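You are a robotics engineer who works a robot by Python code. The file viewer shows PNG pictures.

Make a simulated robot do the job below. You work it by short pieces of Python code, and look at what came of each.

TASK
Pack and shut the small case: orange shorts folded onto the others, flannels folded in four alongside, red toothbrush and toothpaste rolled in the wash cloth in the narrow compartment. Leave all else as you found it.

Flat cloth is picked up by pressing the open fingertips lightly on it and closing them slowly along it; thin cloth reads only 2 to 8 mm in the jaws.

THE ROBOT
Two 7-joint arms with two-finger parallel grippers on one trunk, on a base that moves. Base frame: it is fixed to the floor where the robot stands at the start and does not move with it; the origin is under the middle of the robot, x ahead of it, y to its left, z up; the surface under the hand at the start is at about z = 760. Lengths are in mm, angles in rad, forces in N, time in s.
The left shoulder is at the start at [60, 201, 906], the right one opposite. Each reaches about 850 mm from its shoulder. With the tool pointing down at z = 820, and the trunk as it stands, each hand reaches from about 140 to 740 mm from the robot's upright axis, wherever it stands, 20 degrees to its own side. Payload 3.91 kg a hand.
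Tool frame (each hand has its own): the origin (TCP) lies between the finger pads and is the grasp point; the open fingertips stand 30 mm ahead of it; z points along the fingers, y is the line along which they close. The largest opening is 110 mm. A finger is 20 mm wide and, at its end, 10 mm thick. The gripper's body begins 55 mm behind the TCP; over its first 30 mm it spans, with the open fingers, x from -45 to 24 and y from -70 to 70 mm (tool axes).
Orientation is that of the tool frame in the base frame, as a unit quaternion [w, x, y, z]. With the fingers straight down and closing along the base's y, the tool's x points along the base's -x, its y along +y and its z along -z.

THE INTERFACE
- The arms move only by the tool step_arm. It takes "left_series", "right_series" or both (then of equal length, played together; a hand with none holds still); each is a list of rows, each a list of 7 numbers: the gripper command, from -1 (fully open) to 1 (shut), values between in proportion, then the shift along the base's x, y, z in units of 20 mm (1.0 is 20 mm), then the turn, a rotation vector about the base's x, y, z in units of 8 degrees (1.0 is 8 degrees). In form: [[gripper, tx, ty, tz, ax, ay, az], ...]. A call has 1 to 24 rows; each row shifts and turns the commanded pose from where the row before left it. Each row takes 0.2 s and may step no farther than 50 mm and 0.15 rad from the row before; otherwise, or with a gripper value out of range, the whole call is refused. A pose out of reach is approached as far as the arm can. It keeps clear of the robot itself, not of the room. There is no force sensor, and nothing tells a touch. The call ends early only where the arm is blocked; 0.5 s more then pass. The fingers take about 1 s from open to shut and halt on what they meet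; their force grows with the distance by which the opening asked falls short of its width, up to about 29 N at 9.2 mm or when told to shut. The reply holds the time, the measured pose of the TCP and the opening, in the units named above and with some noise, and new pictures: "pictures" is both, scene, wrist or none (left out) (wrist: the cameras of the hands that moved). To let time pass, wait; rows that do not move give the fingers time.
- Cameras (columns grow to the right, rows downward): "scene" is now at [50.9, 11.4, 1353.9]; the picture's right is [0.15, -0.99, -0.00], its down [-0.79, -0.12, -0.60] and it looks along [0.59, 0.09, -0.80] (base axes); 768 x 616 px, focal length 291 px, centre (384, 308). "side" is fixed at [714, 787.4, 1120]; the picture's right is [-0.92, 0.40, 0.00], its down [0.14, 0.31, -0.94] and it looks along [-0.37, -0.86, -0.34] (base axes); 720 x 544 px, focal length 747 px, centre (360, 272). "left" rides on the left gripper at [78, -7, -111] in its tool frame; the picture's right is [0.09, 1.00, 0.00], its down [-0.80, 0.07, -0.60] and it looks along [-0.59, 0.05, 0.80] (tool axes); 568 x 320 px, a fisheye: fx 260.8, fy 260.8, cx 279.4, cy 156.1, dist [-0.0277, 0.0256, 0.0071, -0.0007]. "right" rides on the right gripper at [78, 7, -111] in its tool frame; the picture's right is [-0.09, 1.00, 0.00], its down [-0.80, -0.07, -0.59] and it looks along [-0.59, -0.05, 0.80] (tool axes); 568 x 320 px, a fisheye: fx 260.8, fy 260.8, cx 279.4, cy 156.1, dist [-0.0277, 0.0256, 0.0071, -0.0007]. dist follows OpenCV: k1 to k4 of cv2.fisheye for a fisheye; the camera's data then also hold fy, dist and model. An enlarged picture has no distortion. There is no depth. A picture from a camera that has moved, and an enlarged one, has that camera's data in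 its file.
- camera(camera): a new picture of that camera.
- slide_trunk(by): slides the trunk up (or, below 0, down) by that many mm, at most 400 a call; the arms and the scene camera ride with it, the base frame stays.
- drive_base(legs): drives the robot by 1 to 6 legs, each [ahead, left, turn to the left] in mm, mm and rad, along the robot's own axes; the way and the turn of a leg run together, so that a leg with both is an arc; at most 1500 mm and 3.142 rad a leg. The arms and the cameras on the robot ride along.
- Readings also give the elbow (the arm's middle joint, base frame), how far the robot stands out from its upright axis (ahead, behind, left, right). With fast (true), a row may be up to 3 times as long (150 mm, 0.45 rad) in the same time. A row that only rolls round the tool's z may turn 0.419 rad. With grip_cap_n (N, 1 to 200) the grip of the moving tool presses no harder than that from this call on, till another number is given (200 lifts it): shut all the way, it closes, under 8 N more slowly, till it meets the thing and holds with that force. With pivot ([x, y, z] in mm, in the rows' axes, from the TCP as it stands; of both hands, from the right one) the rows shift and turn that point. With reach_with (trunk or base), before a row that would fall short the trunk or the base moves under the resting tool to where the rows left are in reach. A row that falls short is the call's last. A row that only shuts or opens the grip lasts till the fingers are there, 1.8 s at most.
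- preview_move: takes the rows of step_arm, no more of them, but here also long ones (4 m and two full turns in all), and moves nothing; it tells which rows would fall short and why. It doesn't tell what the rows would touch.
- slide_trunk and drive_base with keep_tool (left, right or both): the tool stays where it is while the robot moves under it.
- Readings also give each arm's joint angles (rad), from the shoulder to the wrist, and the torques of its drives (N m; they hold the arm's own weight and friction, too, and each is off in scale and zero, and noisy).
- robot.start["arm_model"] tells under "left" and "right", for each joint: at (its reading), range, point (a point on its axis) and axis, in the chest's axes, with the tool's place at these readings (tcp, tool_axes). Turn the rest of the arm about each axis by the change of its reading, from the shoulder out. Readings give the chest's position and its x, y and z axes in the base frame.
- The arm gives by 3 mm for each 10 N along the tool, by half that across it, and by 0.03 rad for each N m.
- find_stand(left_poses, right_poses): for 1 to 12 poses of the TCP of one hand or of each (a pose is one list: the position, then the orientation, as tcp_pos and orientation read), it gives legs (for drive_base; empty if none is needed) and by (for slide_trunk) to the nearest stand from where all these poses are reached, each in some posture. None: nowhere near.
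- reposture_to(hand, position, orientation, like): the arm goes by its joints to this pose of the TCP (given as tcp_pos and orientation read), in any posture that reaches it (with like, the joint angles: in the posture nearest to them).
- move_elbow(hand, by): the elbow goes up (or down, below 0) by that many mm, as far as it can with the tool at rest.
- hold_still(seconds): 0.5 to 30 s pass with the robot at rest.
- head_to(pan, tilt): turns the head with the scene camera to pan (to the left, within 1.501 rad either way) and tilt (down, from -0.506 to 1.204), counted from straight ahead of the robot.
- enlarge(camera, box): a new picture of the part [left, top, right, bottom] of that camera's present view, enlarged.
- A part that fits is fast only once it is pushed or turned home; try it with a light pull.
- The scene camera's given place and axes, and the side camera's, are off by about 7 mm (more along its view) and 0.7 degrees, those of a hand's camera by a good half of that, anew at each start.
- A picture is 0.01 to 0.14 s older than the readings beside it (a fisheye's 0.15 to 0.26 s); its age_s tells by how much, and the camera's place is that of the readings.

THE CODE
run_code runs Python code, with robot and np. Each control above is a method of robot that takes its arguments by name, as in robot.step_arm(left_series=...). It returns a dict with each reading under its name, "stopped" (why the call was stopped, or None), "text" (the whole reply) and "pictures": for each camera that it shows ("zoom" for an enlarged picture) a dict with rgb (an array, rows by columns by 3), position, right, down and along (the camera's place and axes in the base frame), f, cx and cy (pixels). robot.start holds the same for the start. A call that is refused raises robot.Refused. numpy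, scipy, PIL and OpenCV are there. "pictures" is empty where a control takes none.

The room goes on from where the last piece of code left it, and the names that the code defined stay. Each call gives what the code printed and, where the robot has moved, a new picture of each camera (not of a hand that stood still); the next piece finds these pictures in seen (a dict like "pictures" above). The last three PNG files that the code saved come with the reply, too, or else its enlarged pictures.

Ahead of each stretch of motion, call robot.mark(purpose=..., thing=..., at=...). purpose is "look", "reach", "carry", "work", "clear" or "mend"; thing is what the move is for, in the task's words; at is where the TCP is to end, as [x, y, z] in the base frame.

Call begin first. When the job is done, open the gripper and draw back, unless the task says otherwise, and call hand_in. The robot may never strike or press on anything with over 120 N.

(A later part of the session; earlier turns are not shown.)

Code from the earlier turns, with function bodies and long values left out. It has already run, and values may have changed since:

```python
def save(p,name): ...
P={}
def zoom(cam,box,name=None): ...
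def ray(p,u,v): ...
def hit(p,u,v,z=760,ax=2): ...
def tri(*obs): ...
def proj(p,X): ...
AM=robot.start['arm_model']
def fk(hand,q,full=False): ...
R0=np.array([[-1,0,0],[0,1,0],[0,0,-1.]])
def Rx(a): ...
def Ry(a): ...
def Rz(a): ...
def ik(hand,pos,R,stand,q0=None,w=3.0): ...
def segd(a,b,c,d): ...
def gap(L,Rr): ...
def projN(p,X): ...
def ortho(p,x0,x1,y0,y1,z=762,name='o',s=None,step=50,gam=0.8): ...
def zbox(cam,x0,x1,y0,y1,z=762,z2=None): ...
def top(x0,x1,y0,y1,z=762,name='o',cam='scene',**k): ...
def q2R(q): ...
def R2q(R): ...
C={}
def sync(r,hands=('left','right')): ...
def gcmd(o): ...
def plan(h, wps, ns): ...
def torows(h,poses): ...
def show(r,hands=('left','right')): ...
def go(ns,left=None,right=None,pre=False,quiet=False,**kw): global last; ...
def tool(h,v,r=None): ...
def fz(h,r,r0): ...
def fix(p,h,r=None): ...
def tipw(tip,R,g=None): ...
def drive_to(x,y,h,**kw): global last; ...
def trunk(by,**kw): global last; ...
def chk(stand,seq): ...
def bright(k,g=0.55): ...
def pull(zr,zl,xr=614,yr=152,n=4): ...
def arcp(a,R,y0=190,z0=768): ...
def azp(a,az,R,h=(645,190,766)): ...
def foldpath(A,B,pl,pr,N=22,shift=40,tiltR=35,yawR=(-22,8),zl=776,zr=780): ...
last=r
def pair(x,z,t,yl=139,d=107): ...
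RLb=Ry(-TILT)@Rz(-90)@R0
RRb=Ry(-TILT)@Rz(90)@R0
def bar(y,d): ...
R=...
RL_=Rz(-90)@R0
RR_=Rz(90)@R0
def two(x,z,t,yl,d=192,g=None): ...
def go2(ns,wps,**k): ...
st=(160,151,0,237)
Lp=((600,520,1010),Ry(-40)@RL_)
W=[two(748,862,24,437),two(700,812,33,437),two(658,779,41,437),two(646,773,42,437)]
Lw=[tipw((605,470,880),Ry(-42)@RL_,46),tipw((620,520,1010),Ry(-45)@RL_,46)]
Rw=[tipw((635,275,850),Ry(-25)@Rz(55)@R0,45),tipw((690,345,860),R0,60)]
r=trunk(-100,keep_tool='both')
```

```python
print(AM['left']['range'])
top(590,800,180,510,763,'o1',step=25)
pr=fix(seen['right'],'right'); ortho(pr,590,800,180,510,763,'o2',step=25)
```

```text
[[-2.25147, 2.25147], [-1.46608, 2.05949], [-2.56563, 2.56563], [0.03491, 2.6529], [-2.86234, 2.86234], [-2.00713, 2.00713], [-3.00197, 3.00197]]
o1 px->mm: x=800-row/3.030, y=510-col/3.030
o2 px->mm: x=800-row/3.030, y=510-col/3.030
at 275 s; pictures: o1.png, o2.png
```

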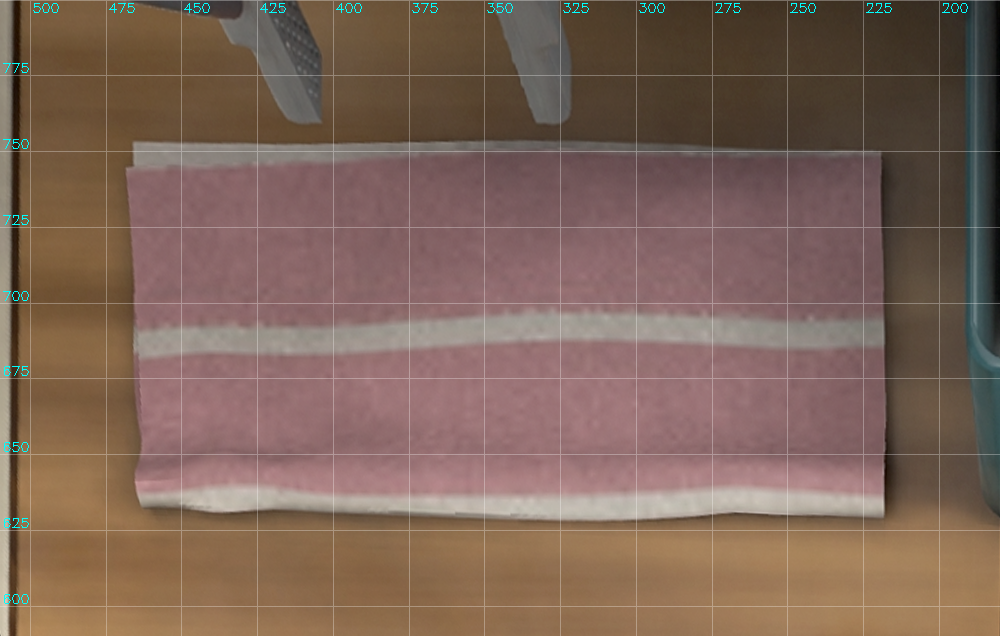

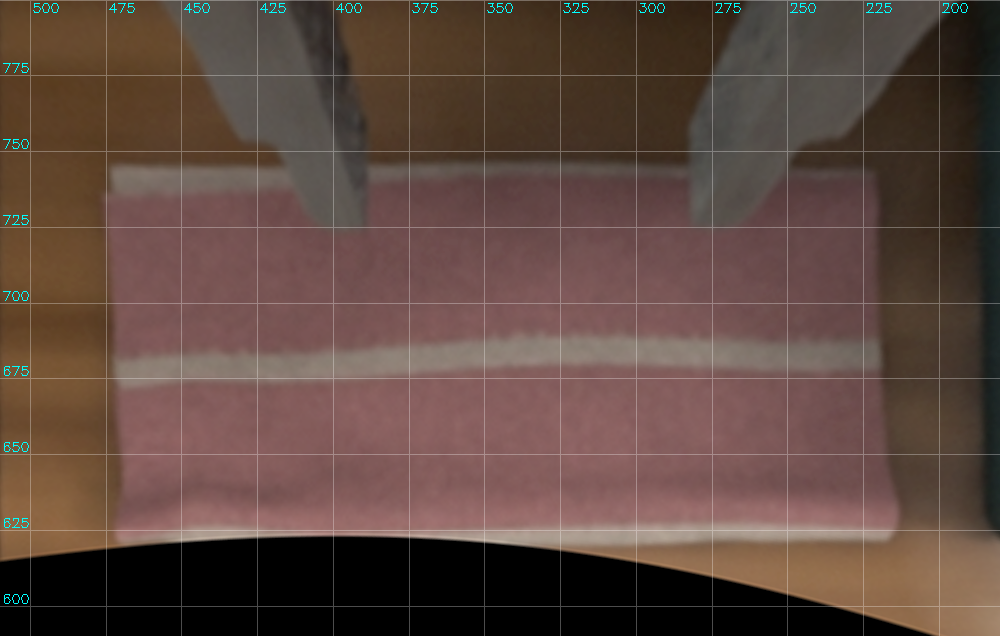

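```python
C['right']=[np.array([690,345,890.]),R0.copy(),60]
robot.mark(purpose='reach',thing='pink flannel',at=[685,347,790.5])
r=go([4],right=[tipw((685,347.5,775),R0,66)],quiet=True); ra=r
r=go([3],right=[tipw((685,347.5,760.5),R0,66)]); print(fz('right',r,ra))
```

```text
right at [686.0, 344.9, 792.7] err [ 1.  -2.6  2.2] rot [0.2 0.  0.2] open 65.7 
   q [-0.496, 1.573, 0.473, 0.703, -0.829, 1.234, 0.972] tau [-5.2, -18.42, 2.39, -3.15, 0.09, 0.09, 0.02] el [516.7, 100.0, 1099.2]
t 277.3 stopped None base [160.3, 151.2, 0.002] chest z 1045.7
[-0.6 -0.3 -2.7]
at 277 s; pictures: scene, right, side
```

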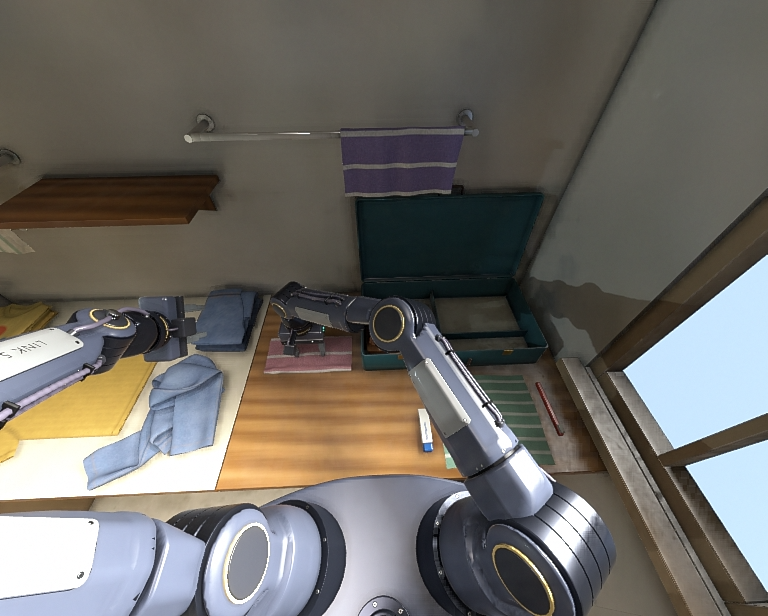

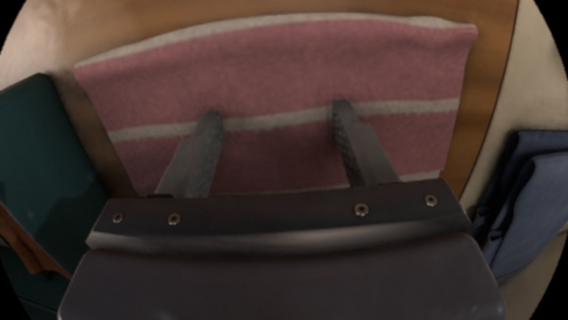

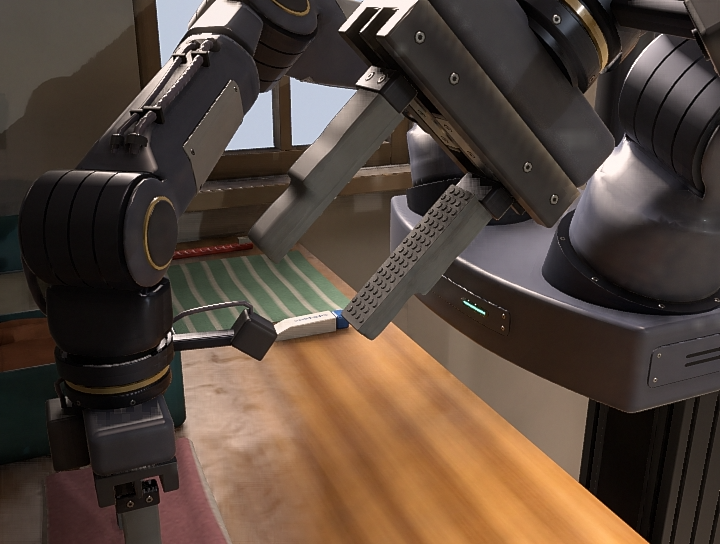

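```python
robot.mark(purpose='work',thing='pink flannel',at=[685,347,930])
r=go([1,9,2],right=[tipw((685,347.5,759.7),R0,66),(None,None,0),(None,None,0)]); print(fz('right',r,ra))
r=go([3,5],right=[tipw((685,347.5,790),R0),tipw((688,340,905),R0)])
zoom('scene',[250,270,380,390],'z1')
zoom('right',[140,0,420,200],'z2')
```

```text
right at [686.4, 344.9, 792.7] err [ 1.4 -2.6  3. ] rot [-0.1  0.   0.1] open 3.3 
   q [-0.497, 1.576, 0.473, 0.695, -0.827, 1.239, 0.97] tau [-5.41, -17.34, 2.22, -3.02, 0.06, -0.1, -0.02] el [519.3, 102.1, 1098.7]
t 290.9 stopped None base [160.3, 151.2, 0.002] chest z 1045.7
[ 0.   1.  -4.8]
right at [688.3, 338.3, 936.2] err [ 0.3 -1.7  1.2] rot [-0.1  0.   0.1] open 3.8 
   q [-0.55, 1.36, 0.524, 0.667, -0.77, 1.482, 0.935] tau [-5.78, -18.99, 2.51, -4.31, -0.01, -0.03, 0.06] el [501.4, 83.2, 1169.5]
t 293.1 stopped None base [160.3, 151.2, 0.002] chest z 1044.2
at 294 s; pictures: scene, right, side, z1.png, z2.png
```

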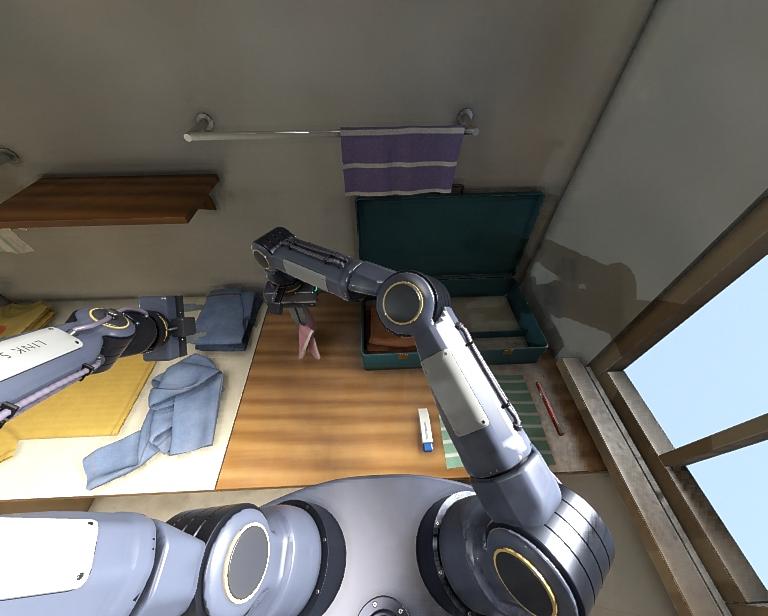

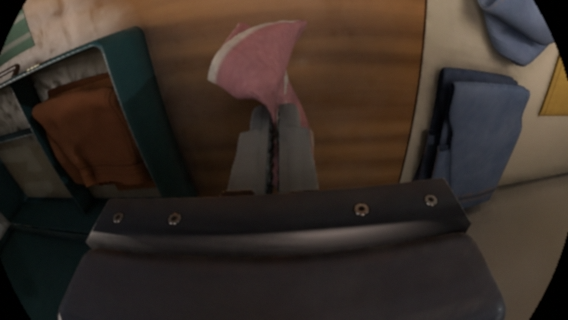

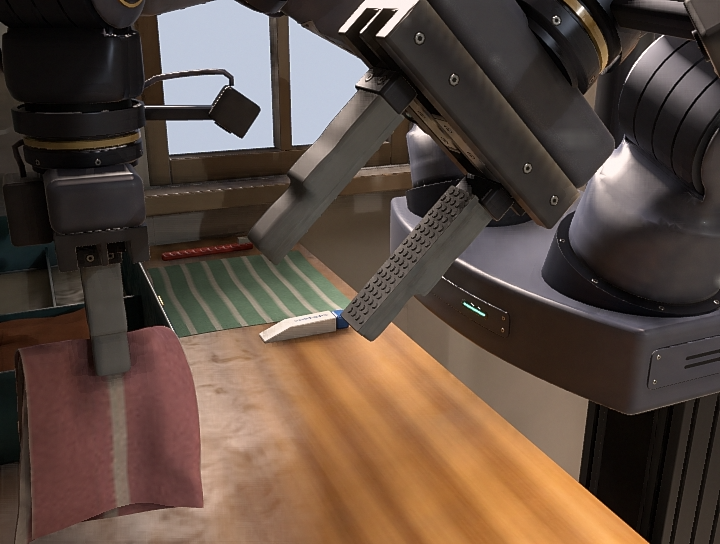

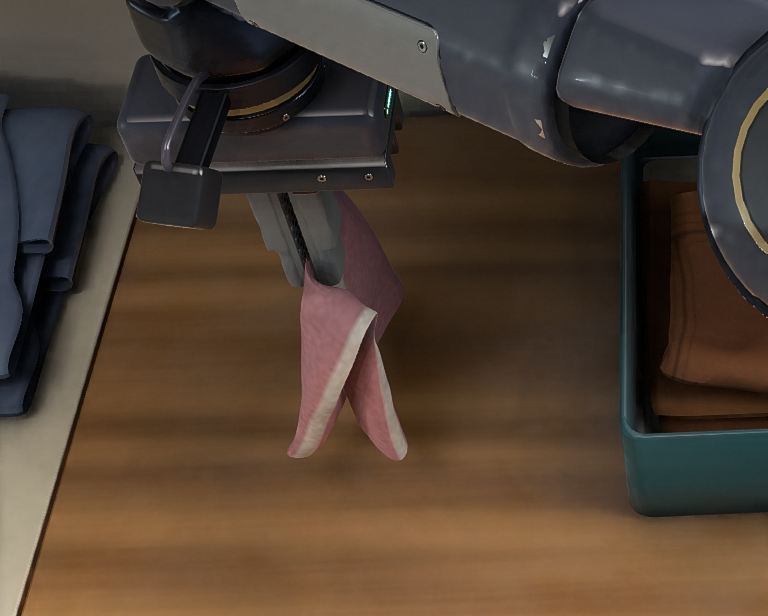

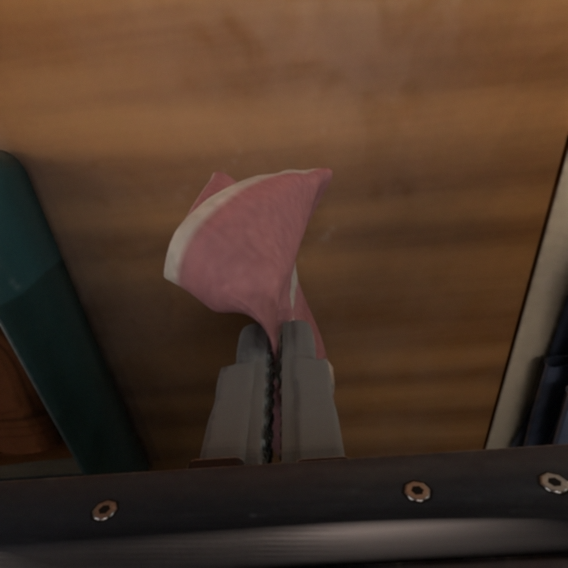

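```python
sd=seen['side']
for uv in [(33,542),(120,508),(203,505),(170,328),(20,348),(113,375)]: print(uv,hit(sd,*uv,345,1))
top(590,940,-340,-10,842,'o1',step=25)
top(590,940,-340,-10,764,'o2',step=25)
```

```text
(33, 542) [751.7 345.  792.8]
(120, 508) [696.9 345.  802.3]
(203, 505) [642.5 345.  788.3]
(170, 328) [653.5 345.  925.5]
(20, 348) [740.  345.  928.2]
(113, 375) [690.7 345.  900.2]
o1 px->mm: x=940-row/2.571, y=-10-col/2.571
o2 px->mm: x=940-row/2.571, y=-10-col/2.571
at 294 s; pictures: o1.png, o2.png
```

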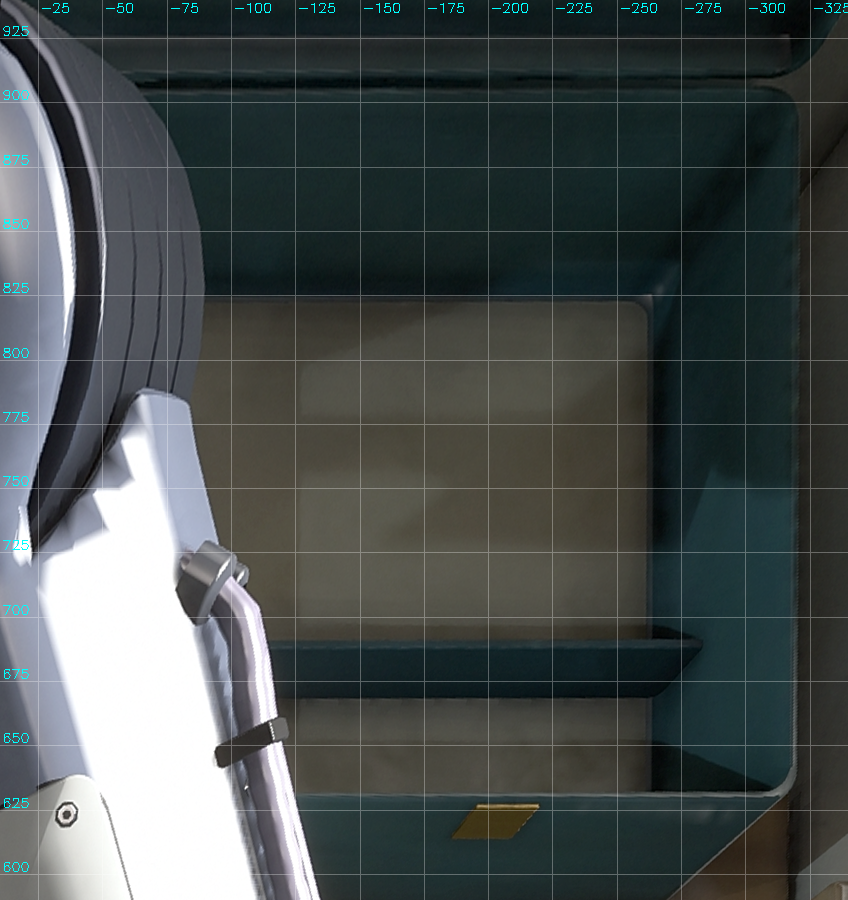

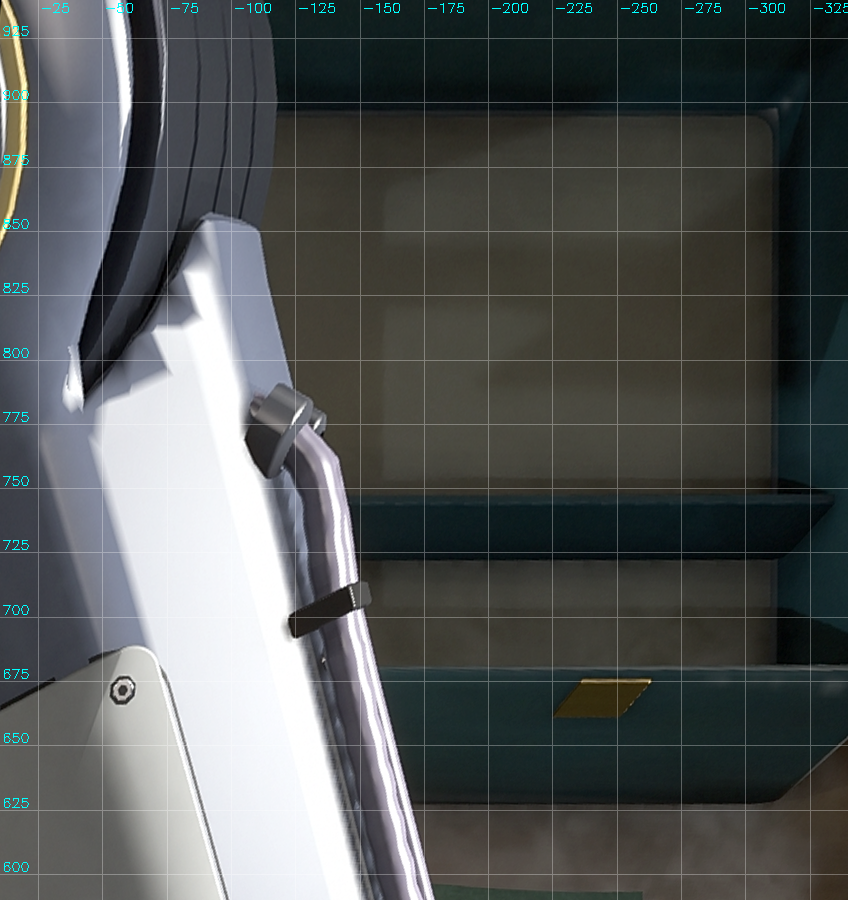

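```python
robot.mark(purpose='carry',thing='pink flannel',at=[800,-186,806])
W=[tipw((720,255,975),R0),tipw((785,40,975),Rx(3)@R0),tipw((800,-50,945),Rx(6)@R0),tipw((800,-72,888),Rx(10)@R0),
   tipw((800,-86,862),Rx(14)@R0),tipw((800,-132,814),Rx(22)@R0),tipw((800,-172,780),Rx(28)@R0)]
ns=[4,7,4,4,3,4,5]
go(ns,right=W,pre=True)
r=go(ns[:4],right=W[:4]); rb=r
```

```text
right max step 35.3 mm 0.035 rad
every row is in reach
right at [801.5, -79.7, 918.8] err [ 1.5 -2.5  1.3] rot [-0.2  0.2  0.2] open 3.8 
   q [0.291, 1.047, 0.595, 0.885, -0.703, 1.365, 0.208] tau [-6.63, -18.08, 3.4, -4.07, 0.24, 0.08, 0.03] el [502.1, -187.7, 1171.7]
t 298.8 stopped None base [160.3, 151.2, 0.002] chest z 1045.1
at 299 s; pictures: scene, right, side
```

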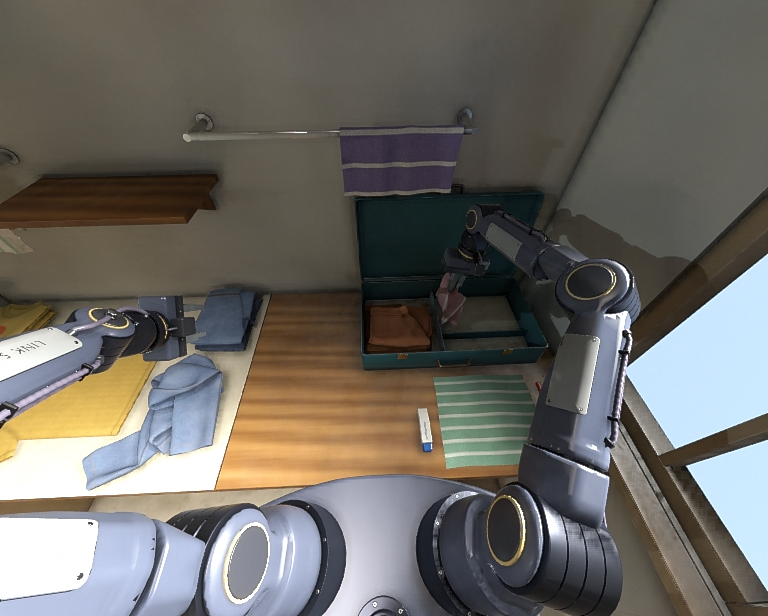

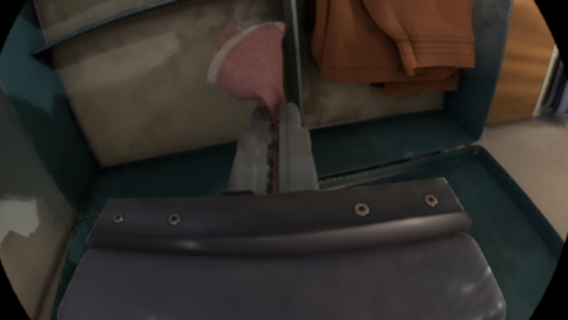

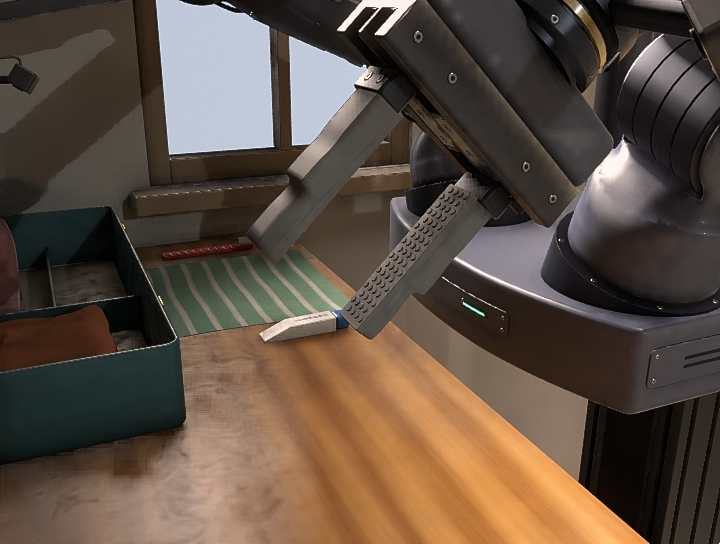

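```python
zoom('scene',[415,265,505,337],'z1'); bright('z1',0.6)
zoom('right',[170,0,350,140],'z2'); bright('z2',0.6)
```

```text
at 299 s; pictures: z1.png, z2.png
```

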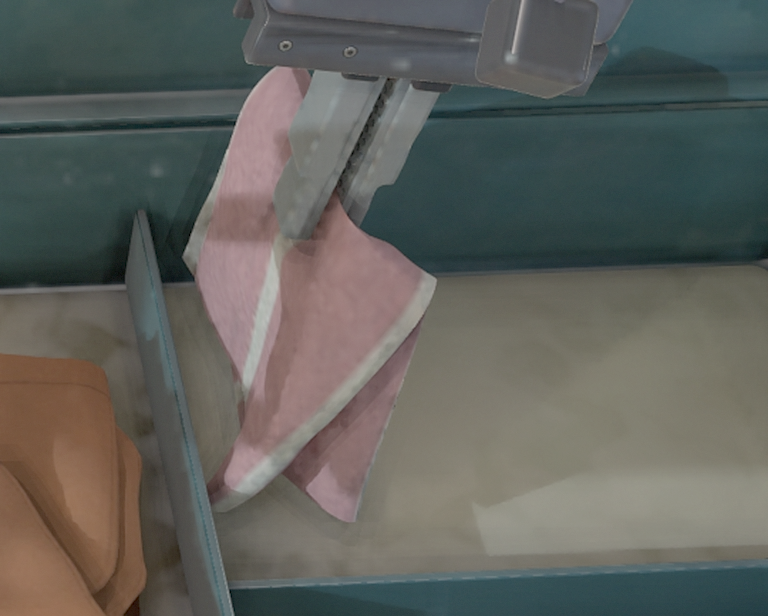

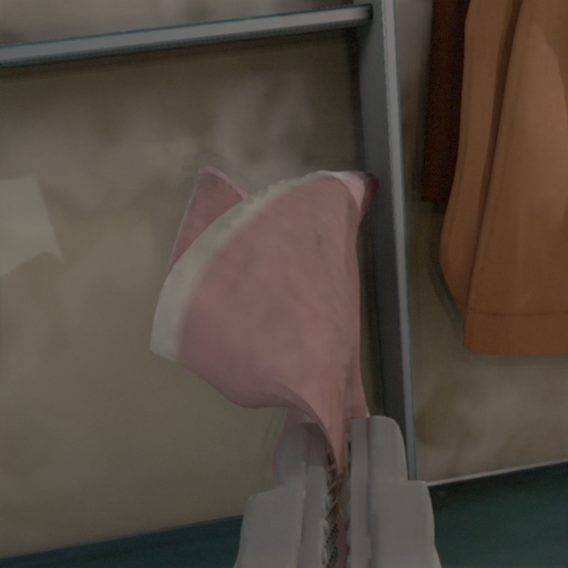

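```python
W=[tipw((800,-84,868),Rx(12)@R0),tipw((800,-125,850),Rx(15)@R0),tipw((800,-165,815),Rx(18)@R0),tipw((800,-198,781),Rx(20)@R0)]
r=go([2,3,4,4],right=W); print(fz('right',r,rb))
zoom('scene',[430,275,540,350],'z1'); bright('z1',0.6)
zoom('right',[170,0,400,200],'z2'); bright('z2',0.6)
```

```text
right at [800.0, -211.1, 809.8] err [ 0.  -2.8  0.6] rot [-0.3  0.2  0. ] open 3.8 
   q [0.545, 1.279, 0.651, 0.581, -0.637, 1.393, -0.199] tau [-6.96, -20.02, 2.68, -3.1, 0.34, 0.15, -0.03] el [500.8, -241.5, 1074.8]
t 302.3 stopped None base [160.3, 151.2, 0.002] chest z 1042.6
[-3.7  0.3  3.7]
at 302 s; pictures: scene, right, side, z1.png, z2.png
```

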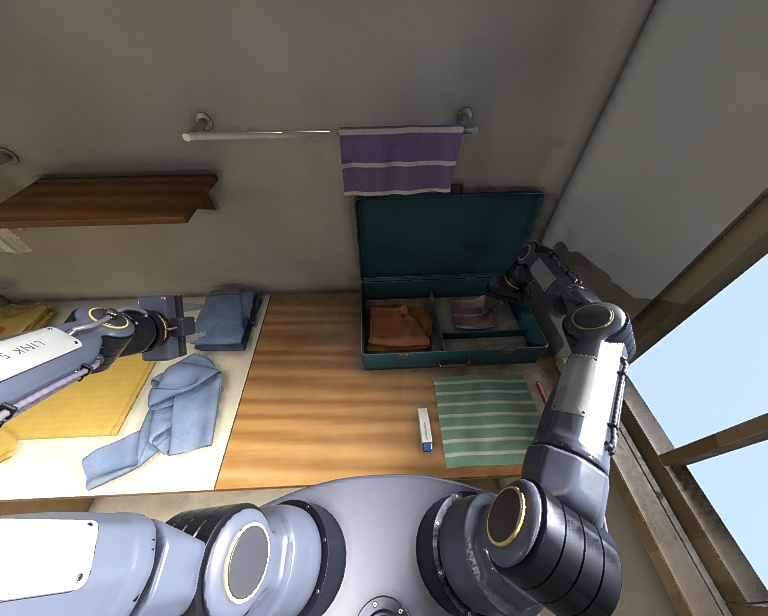

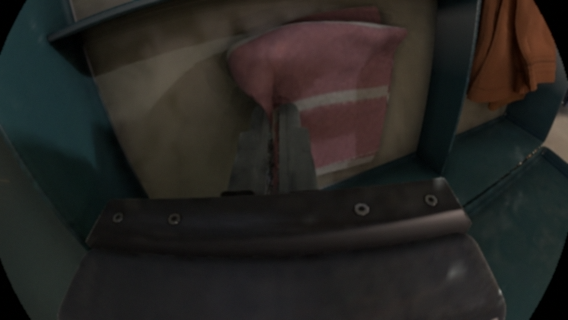

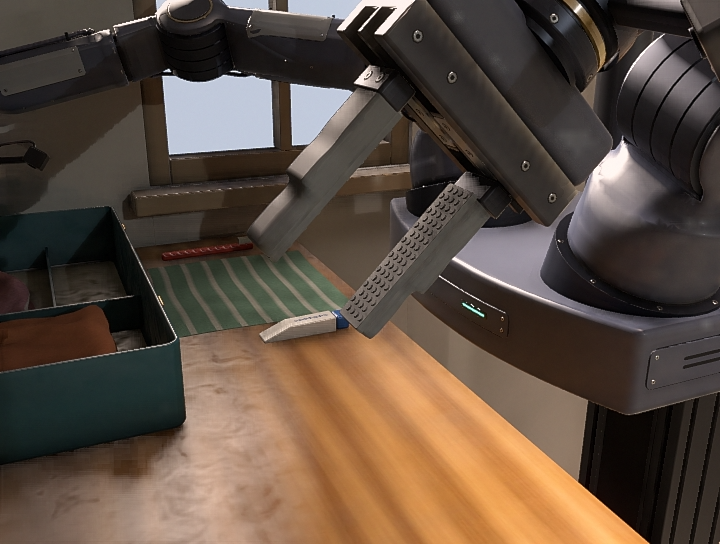

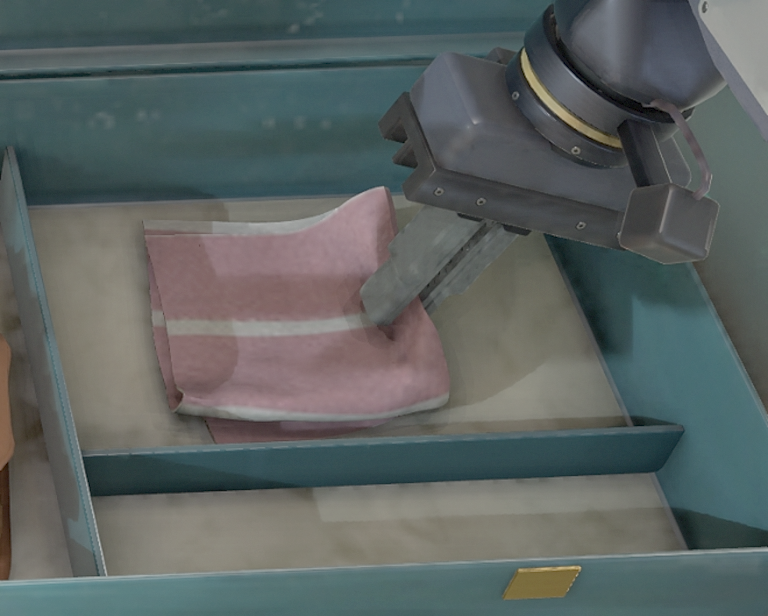

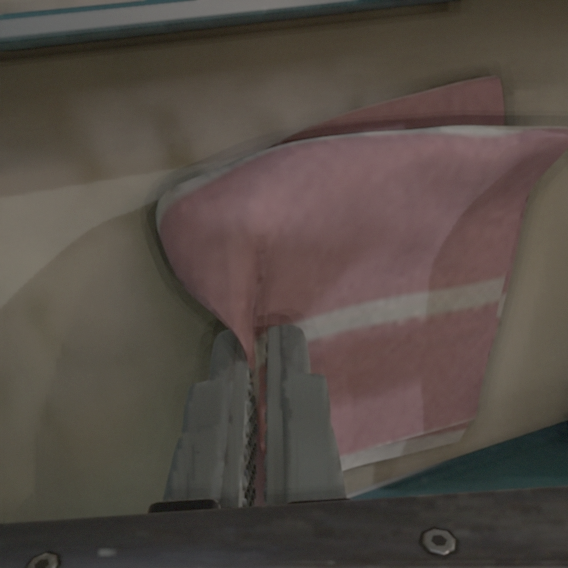

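```python
robot.mark(purpose='clear',thing='pink flannel',at=[780,-215,930])
W=[tipw((800,-205,780),Rx(17)@R0,22),tipw((800,-236,783),Rx(10)@R0,36),tipw((797,-245,825),Rx(5)@R0,46),tipw((775,-205,900),Ry(-8)@Rz(12)@R0,46)]
r=go([4,4,3,3],right=W)
top(690,920,-330,-30,770,'o1',step=25,gam=0.6)
```

```text
right at [769.6, -209.0, 930.4] err [-1.2 -4.   0.7] rot [-0.3  0.2 -0.1] open 45.8 
   q [0.51, 0.845, 0.579, 1.117, -0.824, 1.187, -0.079] tau [-5.15, -17.07, 4.21, -3.75, 0.12, -0.19, -0.01] el [440.3, -244.2, 1212.3]
t 305.7 stopped None base [160.3, 151.2, 0.002] chest z 1042.8
o1 px->mm: x=920-row/3.333, y=-30-col/3.333
at 306 s; pictures: scene, right, side, o1.png
```

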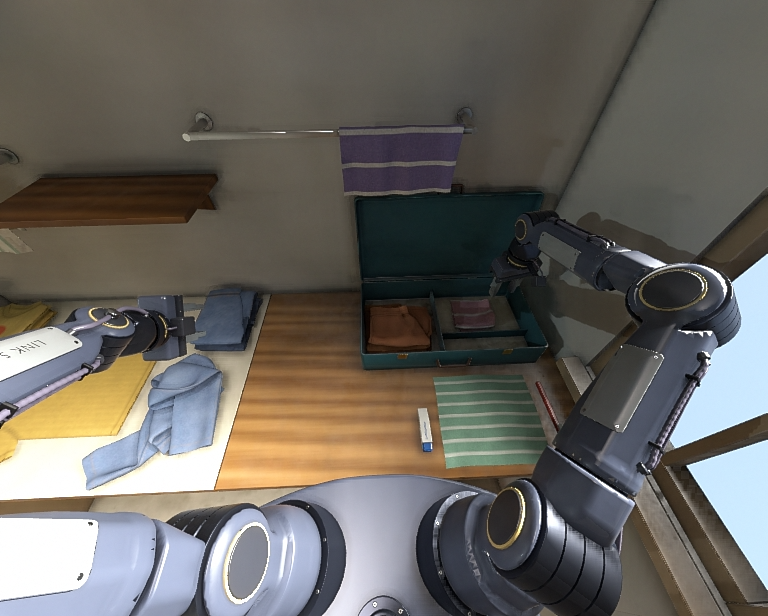

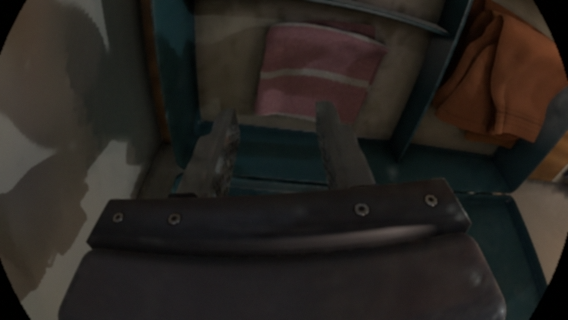

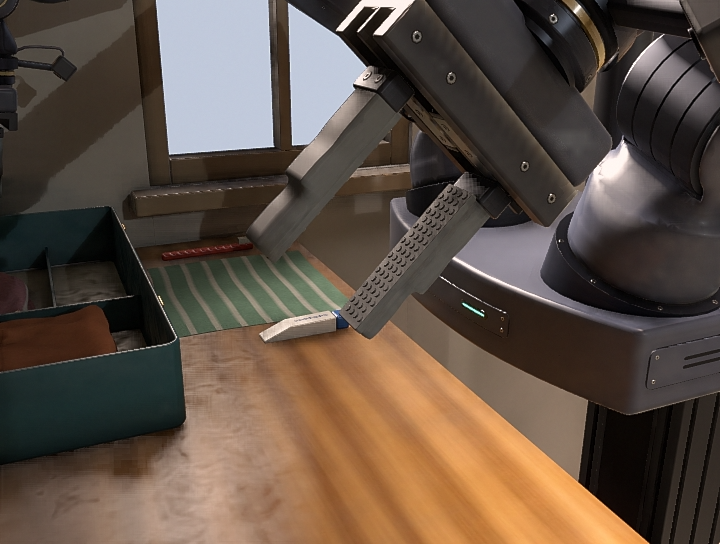

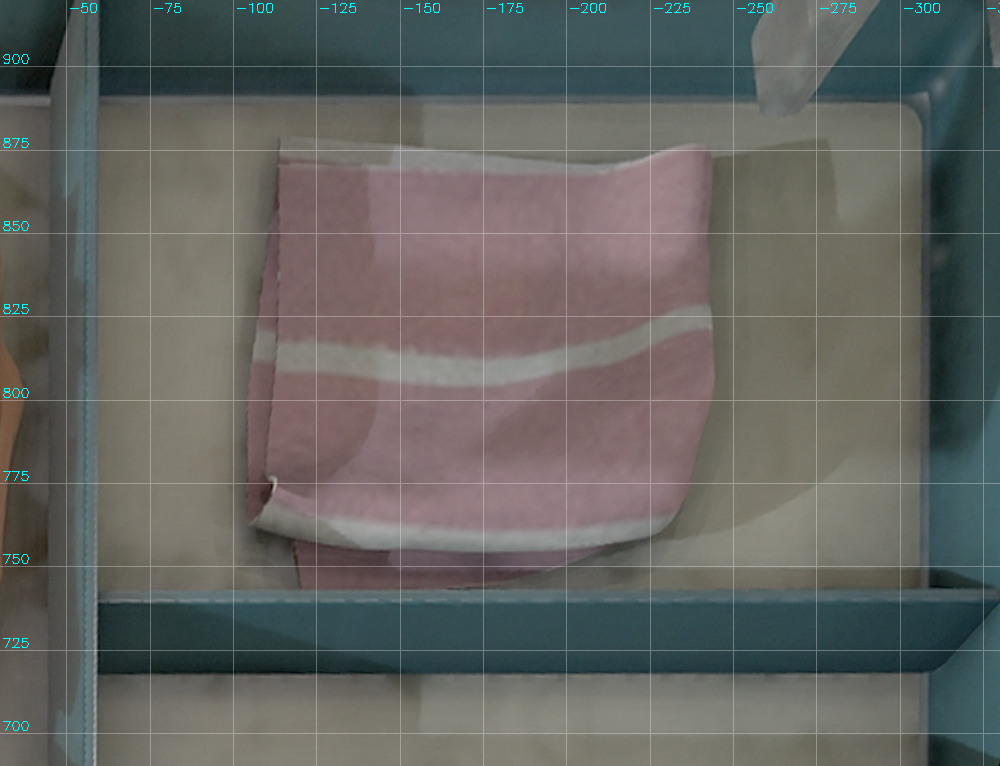

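```python
z=zoom('scene',[325,105,485,233],'z1'); bright('z1',0.7)
ps=seen['scene']
for uv in [(339,128),(463,127),(344,195),(452,192),(186,136),(478,130)]: print(uv,hit(ps,*uv,848,0))
st=(160,151,0,137)
chk(st,[('pre',bar(173,-32),RLb,bar(-19,-32),RRb),('bar',bar(173,8),RLb,bar(-19,8),RRb),
 ('off',(735,173,1325),Ry(-56)@RL_,(735,-19,1325),Ry(-56)@RR_),
 ('mid',(705,300,1200),Ry(-38)@RL_,(705,108,1200),Ry(-38)@RR_),
 ('touch',(762,437,905),Ry(-20)@RL_,(762,245,905),Ry(-20)@RR_),
 ('end',(646,437,773),Ry(-42)@RL_,(646,245,773),Ry(-42)@RR_)])
Lw=[tipw((690,360,1150),Ry(-50)@RL_,46),tipw((775,195,1305),Ry(-60)@RL_,46),tipw(bar(173,-32),RLb,46)]
Rw=[tipw((725,-115,1100),Ry(-36)@Rz(50)@R0,46),tipw((775,-28,1305),Ry(-60)@Rz(85)@R0,46),tipw(bar(-19,-32),RRb,46)]
go([7,7,4],left=Lw,right=Rw,pre=True)
```

```text
(339, 128) [ 848.   200.1 1305.2]
(463, 127) [ 848.   -40.5 1303.2]
(344, 195) [ 848.   204.5 1170.3]
(452, 192) [ 848.   -42.3 1171. ]
(186, 136) [ 848.   491.9 1296.2]
(478, 130) [ 848.   -71.5 1297.5]
   pre 0 0 gap 62 [-0.6  0.6  0.   1.  -1.   0.9 -0.8] [-0.4  0.3 -0.1  1.2 -0.8  0.7 -1.1]
   bar 0 0 gap 62 [-0.6  0.7  0.   0.9 -1.   0.9 -0.8] [-0.4  0.4 -0.1  1.1 -0.7  0.7 -1.1]
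   off 0 0 gap 62 [-0.7  0.4  0.1  1.1 -1.   1.1 -0.8] [-0.5  0.2 -0.   1.3 -0.7  1.  -1.1]
   mid 0 0 gap 62 [-0.5  0.2 -0.   1.5 -0.6  1.  -1. ] [-0.7  0.4  0.   1.4 -0.7  1.1 -0.8]
   touch 0 0 gap 62 [ 0.   0.6 -0.1  1.5 -0.4  0.6 -1.5] [-0.6  1.1  0.   1.1 -0.6  0.9 -0.7]
   end 0 0 gap 62 [ 0.2  0.8 -0.2  2.2 -0.2 -0.6 -1.9] [-0.7  1.2  0.   1.8 -1.9  0.8  0.9]
left max step 42.1 mm 0.025 rad
right max step 40.5 mm 0.117 rad
every row is in reach
at 306 s; pictures: scene, side, z1.png
```

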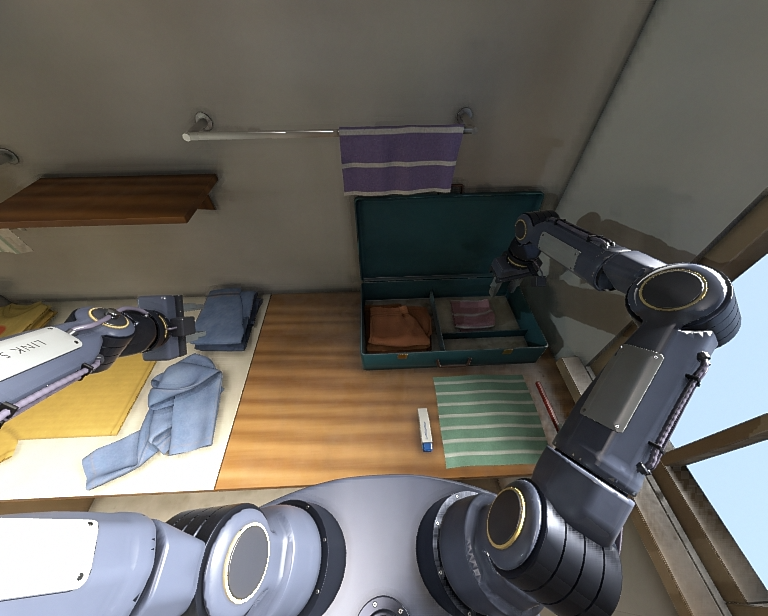

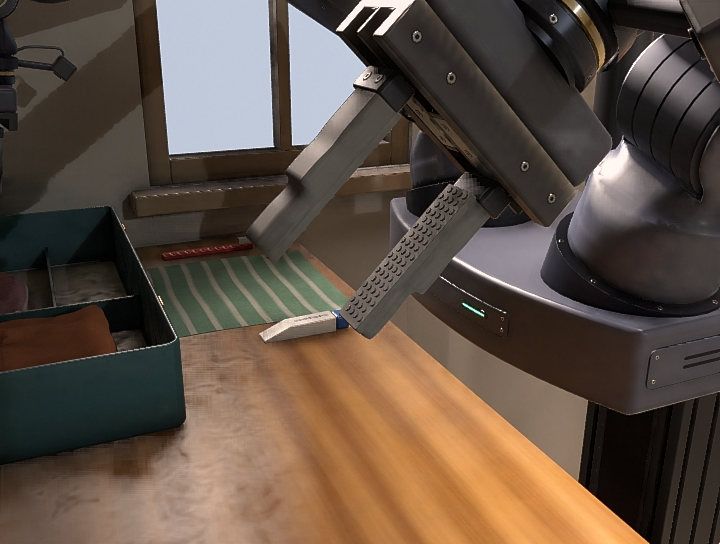

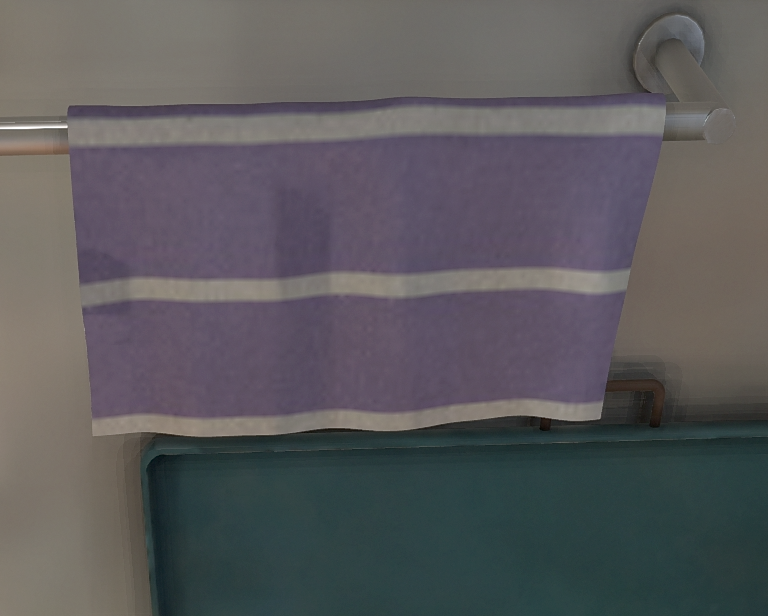

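```python
robot.mark(purpose='reach',thing='purple flannel',at=[float(v) for v in tipw(bar(-12,8),RRb)[0]])
Lw=[tipw((690,360,1150),Ry(-50)@RL_,46),tipw((775,198,1305),Ry(-60)@RL_,46),tipw(bar(179,-26),RLb,46)]
Rw=[tipw((725,-115,1100),Ry(-36)@Rz(50)@R0,46),tipw((775,-22,1305),Ry(-60)@Rz(85)@R0,46),tipw(bar(-12,-26),RRb,46)]
r=go([7,7,4],left=Lw,right=Rw); r0=r
```

```text
left at [803.5, 179.6, 1313.6] err [ 1.4  0.6 -1.8] rot [ 0.  -0.1  0.3] open 45.7 
   q [1.941, -1.005, 1.499, 1.03, -2.349, -0.806, 1.506] tau [-3.66, 12.29, -4.55, -5.65, 0.06, 0.97, -0.04] el [323.4, 163.3, 1305.6]
right at [802.6, -13.4, 1316.6] err [ 0.5 -1.4  1.2] rot [0.1 0.  0. ] open 45.8 
   q [0.185, 0.475, 0.944, 1.171, -1.326, 0.976, -0.859] tau [-4.6, -12.0, 3.51, -5.26, -0.72, -0.63, 0.03] el [375.8, -180.8, 1320.7]
t 311.0 stopped None base [160.3, 151.2, 0.002] chest z 1042.9
at 311 s; pictures: scene, right, left, side
```

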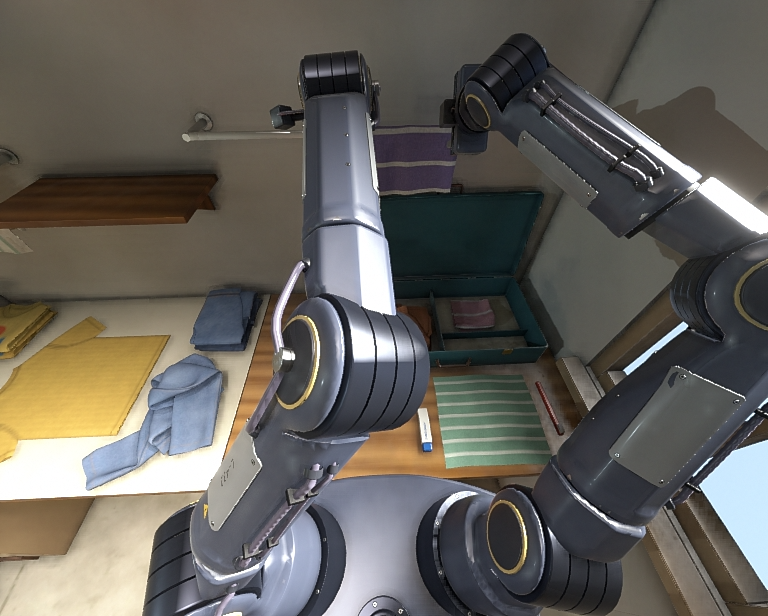

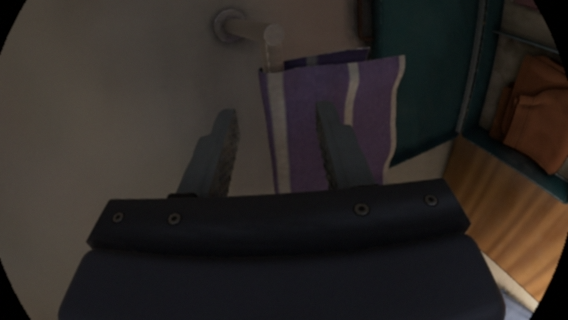

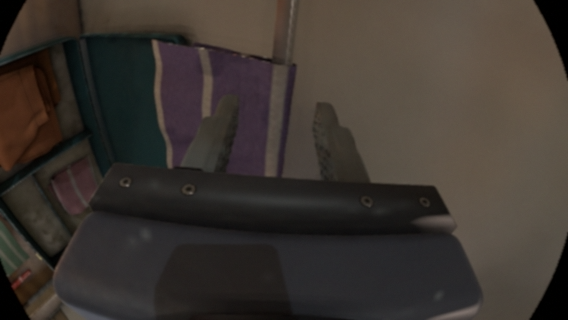

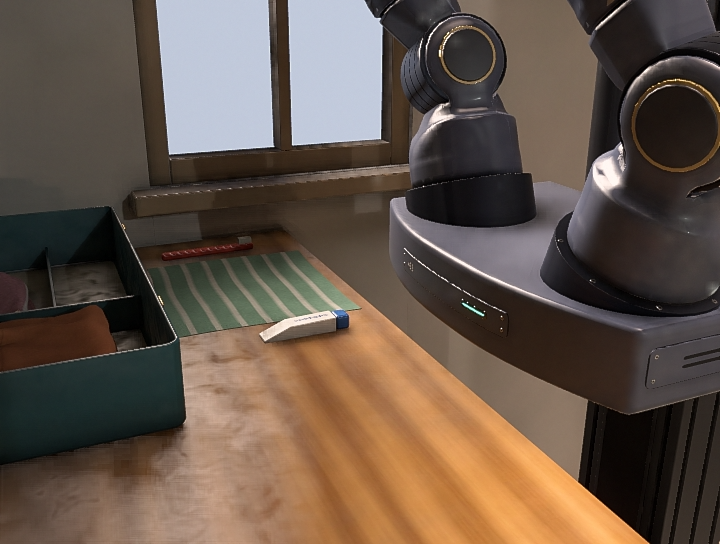

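```python
def twob(y,d,g=None): return tipw(bar(y,d),RLb,g),tipw(bar(y-191,d),RRb,g)
two=lambda x,z,t,yl,d=191,g=None:(tipw((x,yl,z),Ry(-t)@RL_,g),tipw((x,yl-d,z),Ry(-t)@RR_,g))
Wp=[twob(179,8),twob(179,-18),two(800,1318,62,179),two(735,1325,56,179),two(705,1290,48,215),two(705,1190,38,310),two(735,1010,25,425),two(762,905,20,437),
    two(748,862,24,437),two(700,812,33,437),two(646,773,42,437)]
go2([1,1,1,2,2,3,5,3,1,2,3],Wp,pre=True) 
```

```text
left max step 48.9 mm 0.079 rad
right max step 48.9 mm 0.079 rad
left hand would fall short: row 15, 16, 17, 18, 24 (row 15: joint 1 at its end (1 is at the shoulder); short by 19.0 mm and 0.017 rad; another posture of the arm reaches the last pose; with reach_with the robot looks for a place from which the rows are in reach)
at 311 s; pictures: scene, side
```

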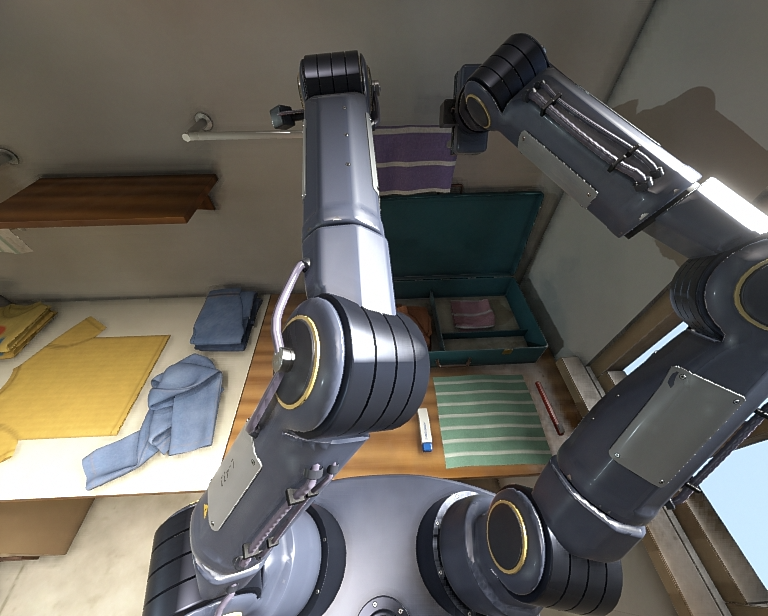

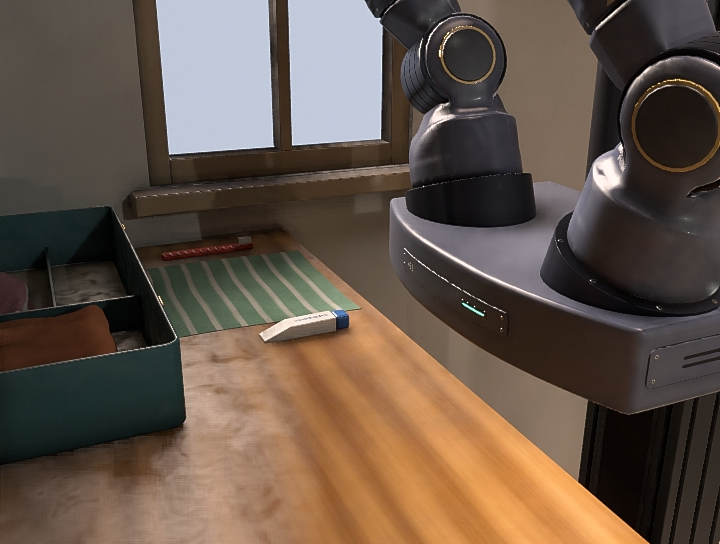

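```python
def tr(name,W,ns):
    print(name); go2(ns,W,pre=True)
head=[twob(179,8),twob(179,-18),two(735,1325,56,179)]
tr('down first',head+[two(700,1200,40,179),two(720,1010,25,230),two(750,950,22,437),two(762,905,20,437),two(700,812,33,437),two(646,773,42,437)],[1,1,3,3,4,5,1,3,3])
tr('in plane',head+[two(700,1200,40,179),two(735,1010,25,179),two(762,905,20,179),two(700,812,33,179),two(646,773,42,179)],[1,1,3,3,4,3,3,3])
tr('left first',head+[two(735,1325,56,437),two(735,1150,45,437),two(762,905,30,437),two(700,812,36,437),two(646,773,42,437)],[1,1,2,5,4,5,3,3])
q0=np.array(last['left_joint angles'])
pos,R,_=C['left']
for qs in ([-0.6,0.6,0,1.0,-1.0,0.9,-0.8],):
    L=ik('left',pos,R,st,qs); q1=L['q']; print(q1)
    c=np.array([160+2.8,151,1042.9])
    for s in np.linspace(0,1,11):
        a,b=fk('left',q0+(q1-q0)*s); print(round(s,1),np.round(a+c+30*b[:,2]),np.round(b[:,2],2))
```

```text
down first
left max step 57.5 mm 0.093 rad
Traceback (most recent call last):
  File "code113", line 4, in <module>
    tr('down first',head+[two(700,1200,40,179),two(720,1010,25,230),two(750,950,22,437),two(762,905,20,437),two(700,812,33,437),two(646,773,42,437)],[1,1,3,3,4,5,1,3,3])
    ~~^^^^^^^^^^^^^^^^^^^^^^^^^^^^^^^^^^^^^^^^^^^^^^^^^^^^^^^^^^^^^^^^^^^^^^^^^^^^^^^^^^^^^^^^^^^^^^^^^^^^^^^^^^^^^^^^^^^^^^^^^^^^^^^^^^^^^^^^^^^^^^^^^^^^^^^^^^^^^^^^^^^
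  File "code113", line 2, in tr
    print(name); go2(ns,W,pre=True)
                 ~~~^^^^^^^^^^^^^^^
  File "code96", line 2, in go2
    def go2(ns,wps,**k): return go(ns,left=[w[0] for w in wps],right=[w[1] for w in wps],**k)
                                ~~^^^^^^^^^^^^^^^^^^^^^^^^^^^^^^^^^^^^^^^^^^^^^^^^^^^^^^^^^^^
  File "code12", line 44, in go
    if not kw.get('fast'): assert ms<=50 and mr<=0.15,(h,ms,mr)
                                  ^^^^^^^^^^^^^^^^^^^
AssertionError: ('left', np.float64(57.480998267999944), np.float64(0.09308422677303094))
at 311 s; pictures: none, as the robot has not moved
```

```python
def tr(name,W,ns):
    print(name); go2(ns,W,pre=True,fast=True)
tr('down first',head+[two(700,1200,40,179),two(720,1010,25,230),two(750,950,22,437),two(762,905,20,437),two(700,812,33,437),two(646,773,42,437)],[1,1,3,3,4,5,1,3,3])
tr('in plane',head+[two(700,1200,40,179),two(735,1010,25,179),two(762,905,20,179),two(700,812,33,179),two(646,773,42,179)],[1,1,3,3,4,3,3,3])
tr('left first',head+[two(735,1325,56,437),two(735,1150,45,437),two(762,905,30,437),two(700,812,36,437),two(646,773,42,437)],[1,1,2,5,4,5,3,3])
tr('in, then left',head+[two(600,1330,50,300),two(600,1300,45,437),two(735,1100,35,437),two(762,905,25,437),two(700,812,36,437),two(646,773,42,437)],[1,1,2,4,3,5,4,2,2])
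q0=np.array(last['left_joint angles'])
pos,R,_=C['left']
for qs in ([-0.6,0.6,0,1.0,-1.0,0.9,-0.8],):
    L=ik('left',pos,R,st,qs); q1=L['q']; print(q1)
    c=np.array([160+2.8,151,1042.9])
    for s in np.linspace(0,1,11):
        a,b=fk('left',q0+(q1-q0)*s); print(round(s,1),np.round(a+c+30*b[:,2]),np.round(b[:,2],2))
```

```text
down first
left max step 57.5 mm 0.093 rad
right max step 57.5 mm 0.093 rad
left hand would fall short: row 16, 17, 18, 19, 20, 21, 22, 23, 24 (row 16: joint 1 at its end (1 is at the shoulder); short by 41.0 mm and 0.017 rad; another posture of the arm reaches the last pose; with reach_with the robot looks for a place from which the rows are in reach)
in plane
left max step 50.1 mm 0.093 rad
right max step 50.1 mm 0.093 rad
every row is in reach
left first
left max step 76.4 mm 0.061 rad
right max step 76.4 mm 0.061 rad
left hand would fall short: row 16, 17, 18, 19, 20, 21, 22, 23, 24 (row 16: joint 1 at its end (1 is at the shoulder); short by 36.0 mm and 0.052 rad; another posture of the arm reaches the last pose; with reach_with the robot looks for a place from which the rows are in reach)
in, then left
left max step 59.6 mm 0.096 rad
right max step 59.6 mm 0.096 rad
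left hand would fall short: row 18, 19, 20, 21, 22, 23, 24 (row 18: joint 1 at its end (1 is at the shoulder); short by 51.0 mm and 0.052 rad; another posture of the arm reaches the last pose; with reach_with the robot looks for a place from which the rows are in reach)
[-0.6  0.6  0.   1.  -1.   0.9 -0.8]
0.0 [ 827.  182. 1303.] [ 0.9  0.  -0.5]
0.1 [ 747.  151. 1483.] [ 1.  -0.2 -0.1]
0.2 [ 648.  184. 1626.] [ 0.9 -0.3  0.3]
0.3 [ 569.  269. 1716.] [ 0.8 -0.2  0.6]
0.4 [ 540.  378. 1748.] [ 0.7 -0.1  0.7]
0.5 [ 570.  472. 1729.] [0.8 0.1 0.7]
0.6 [ 646.  517. 1670.] [0.8 0.2 0.5]
0.7 [ 737.  498. 1586.] [0.9 0.2 0.3]
0.8 [ 811.  419. 1490.] [1.  0.1 0. ]
0.9 [ 844.  303. 1393.] [ 1.   0.1 -0.2]
1.0 [ 829.  179. 1302.] [ 0.9  0.  -0.5]
at 311 s; pictures: scene, side
```

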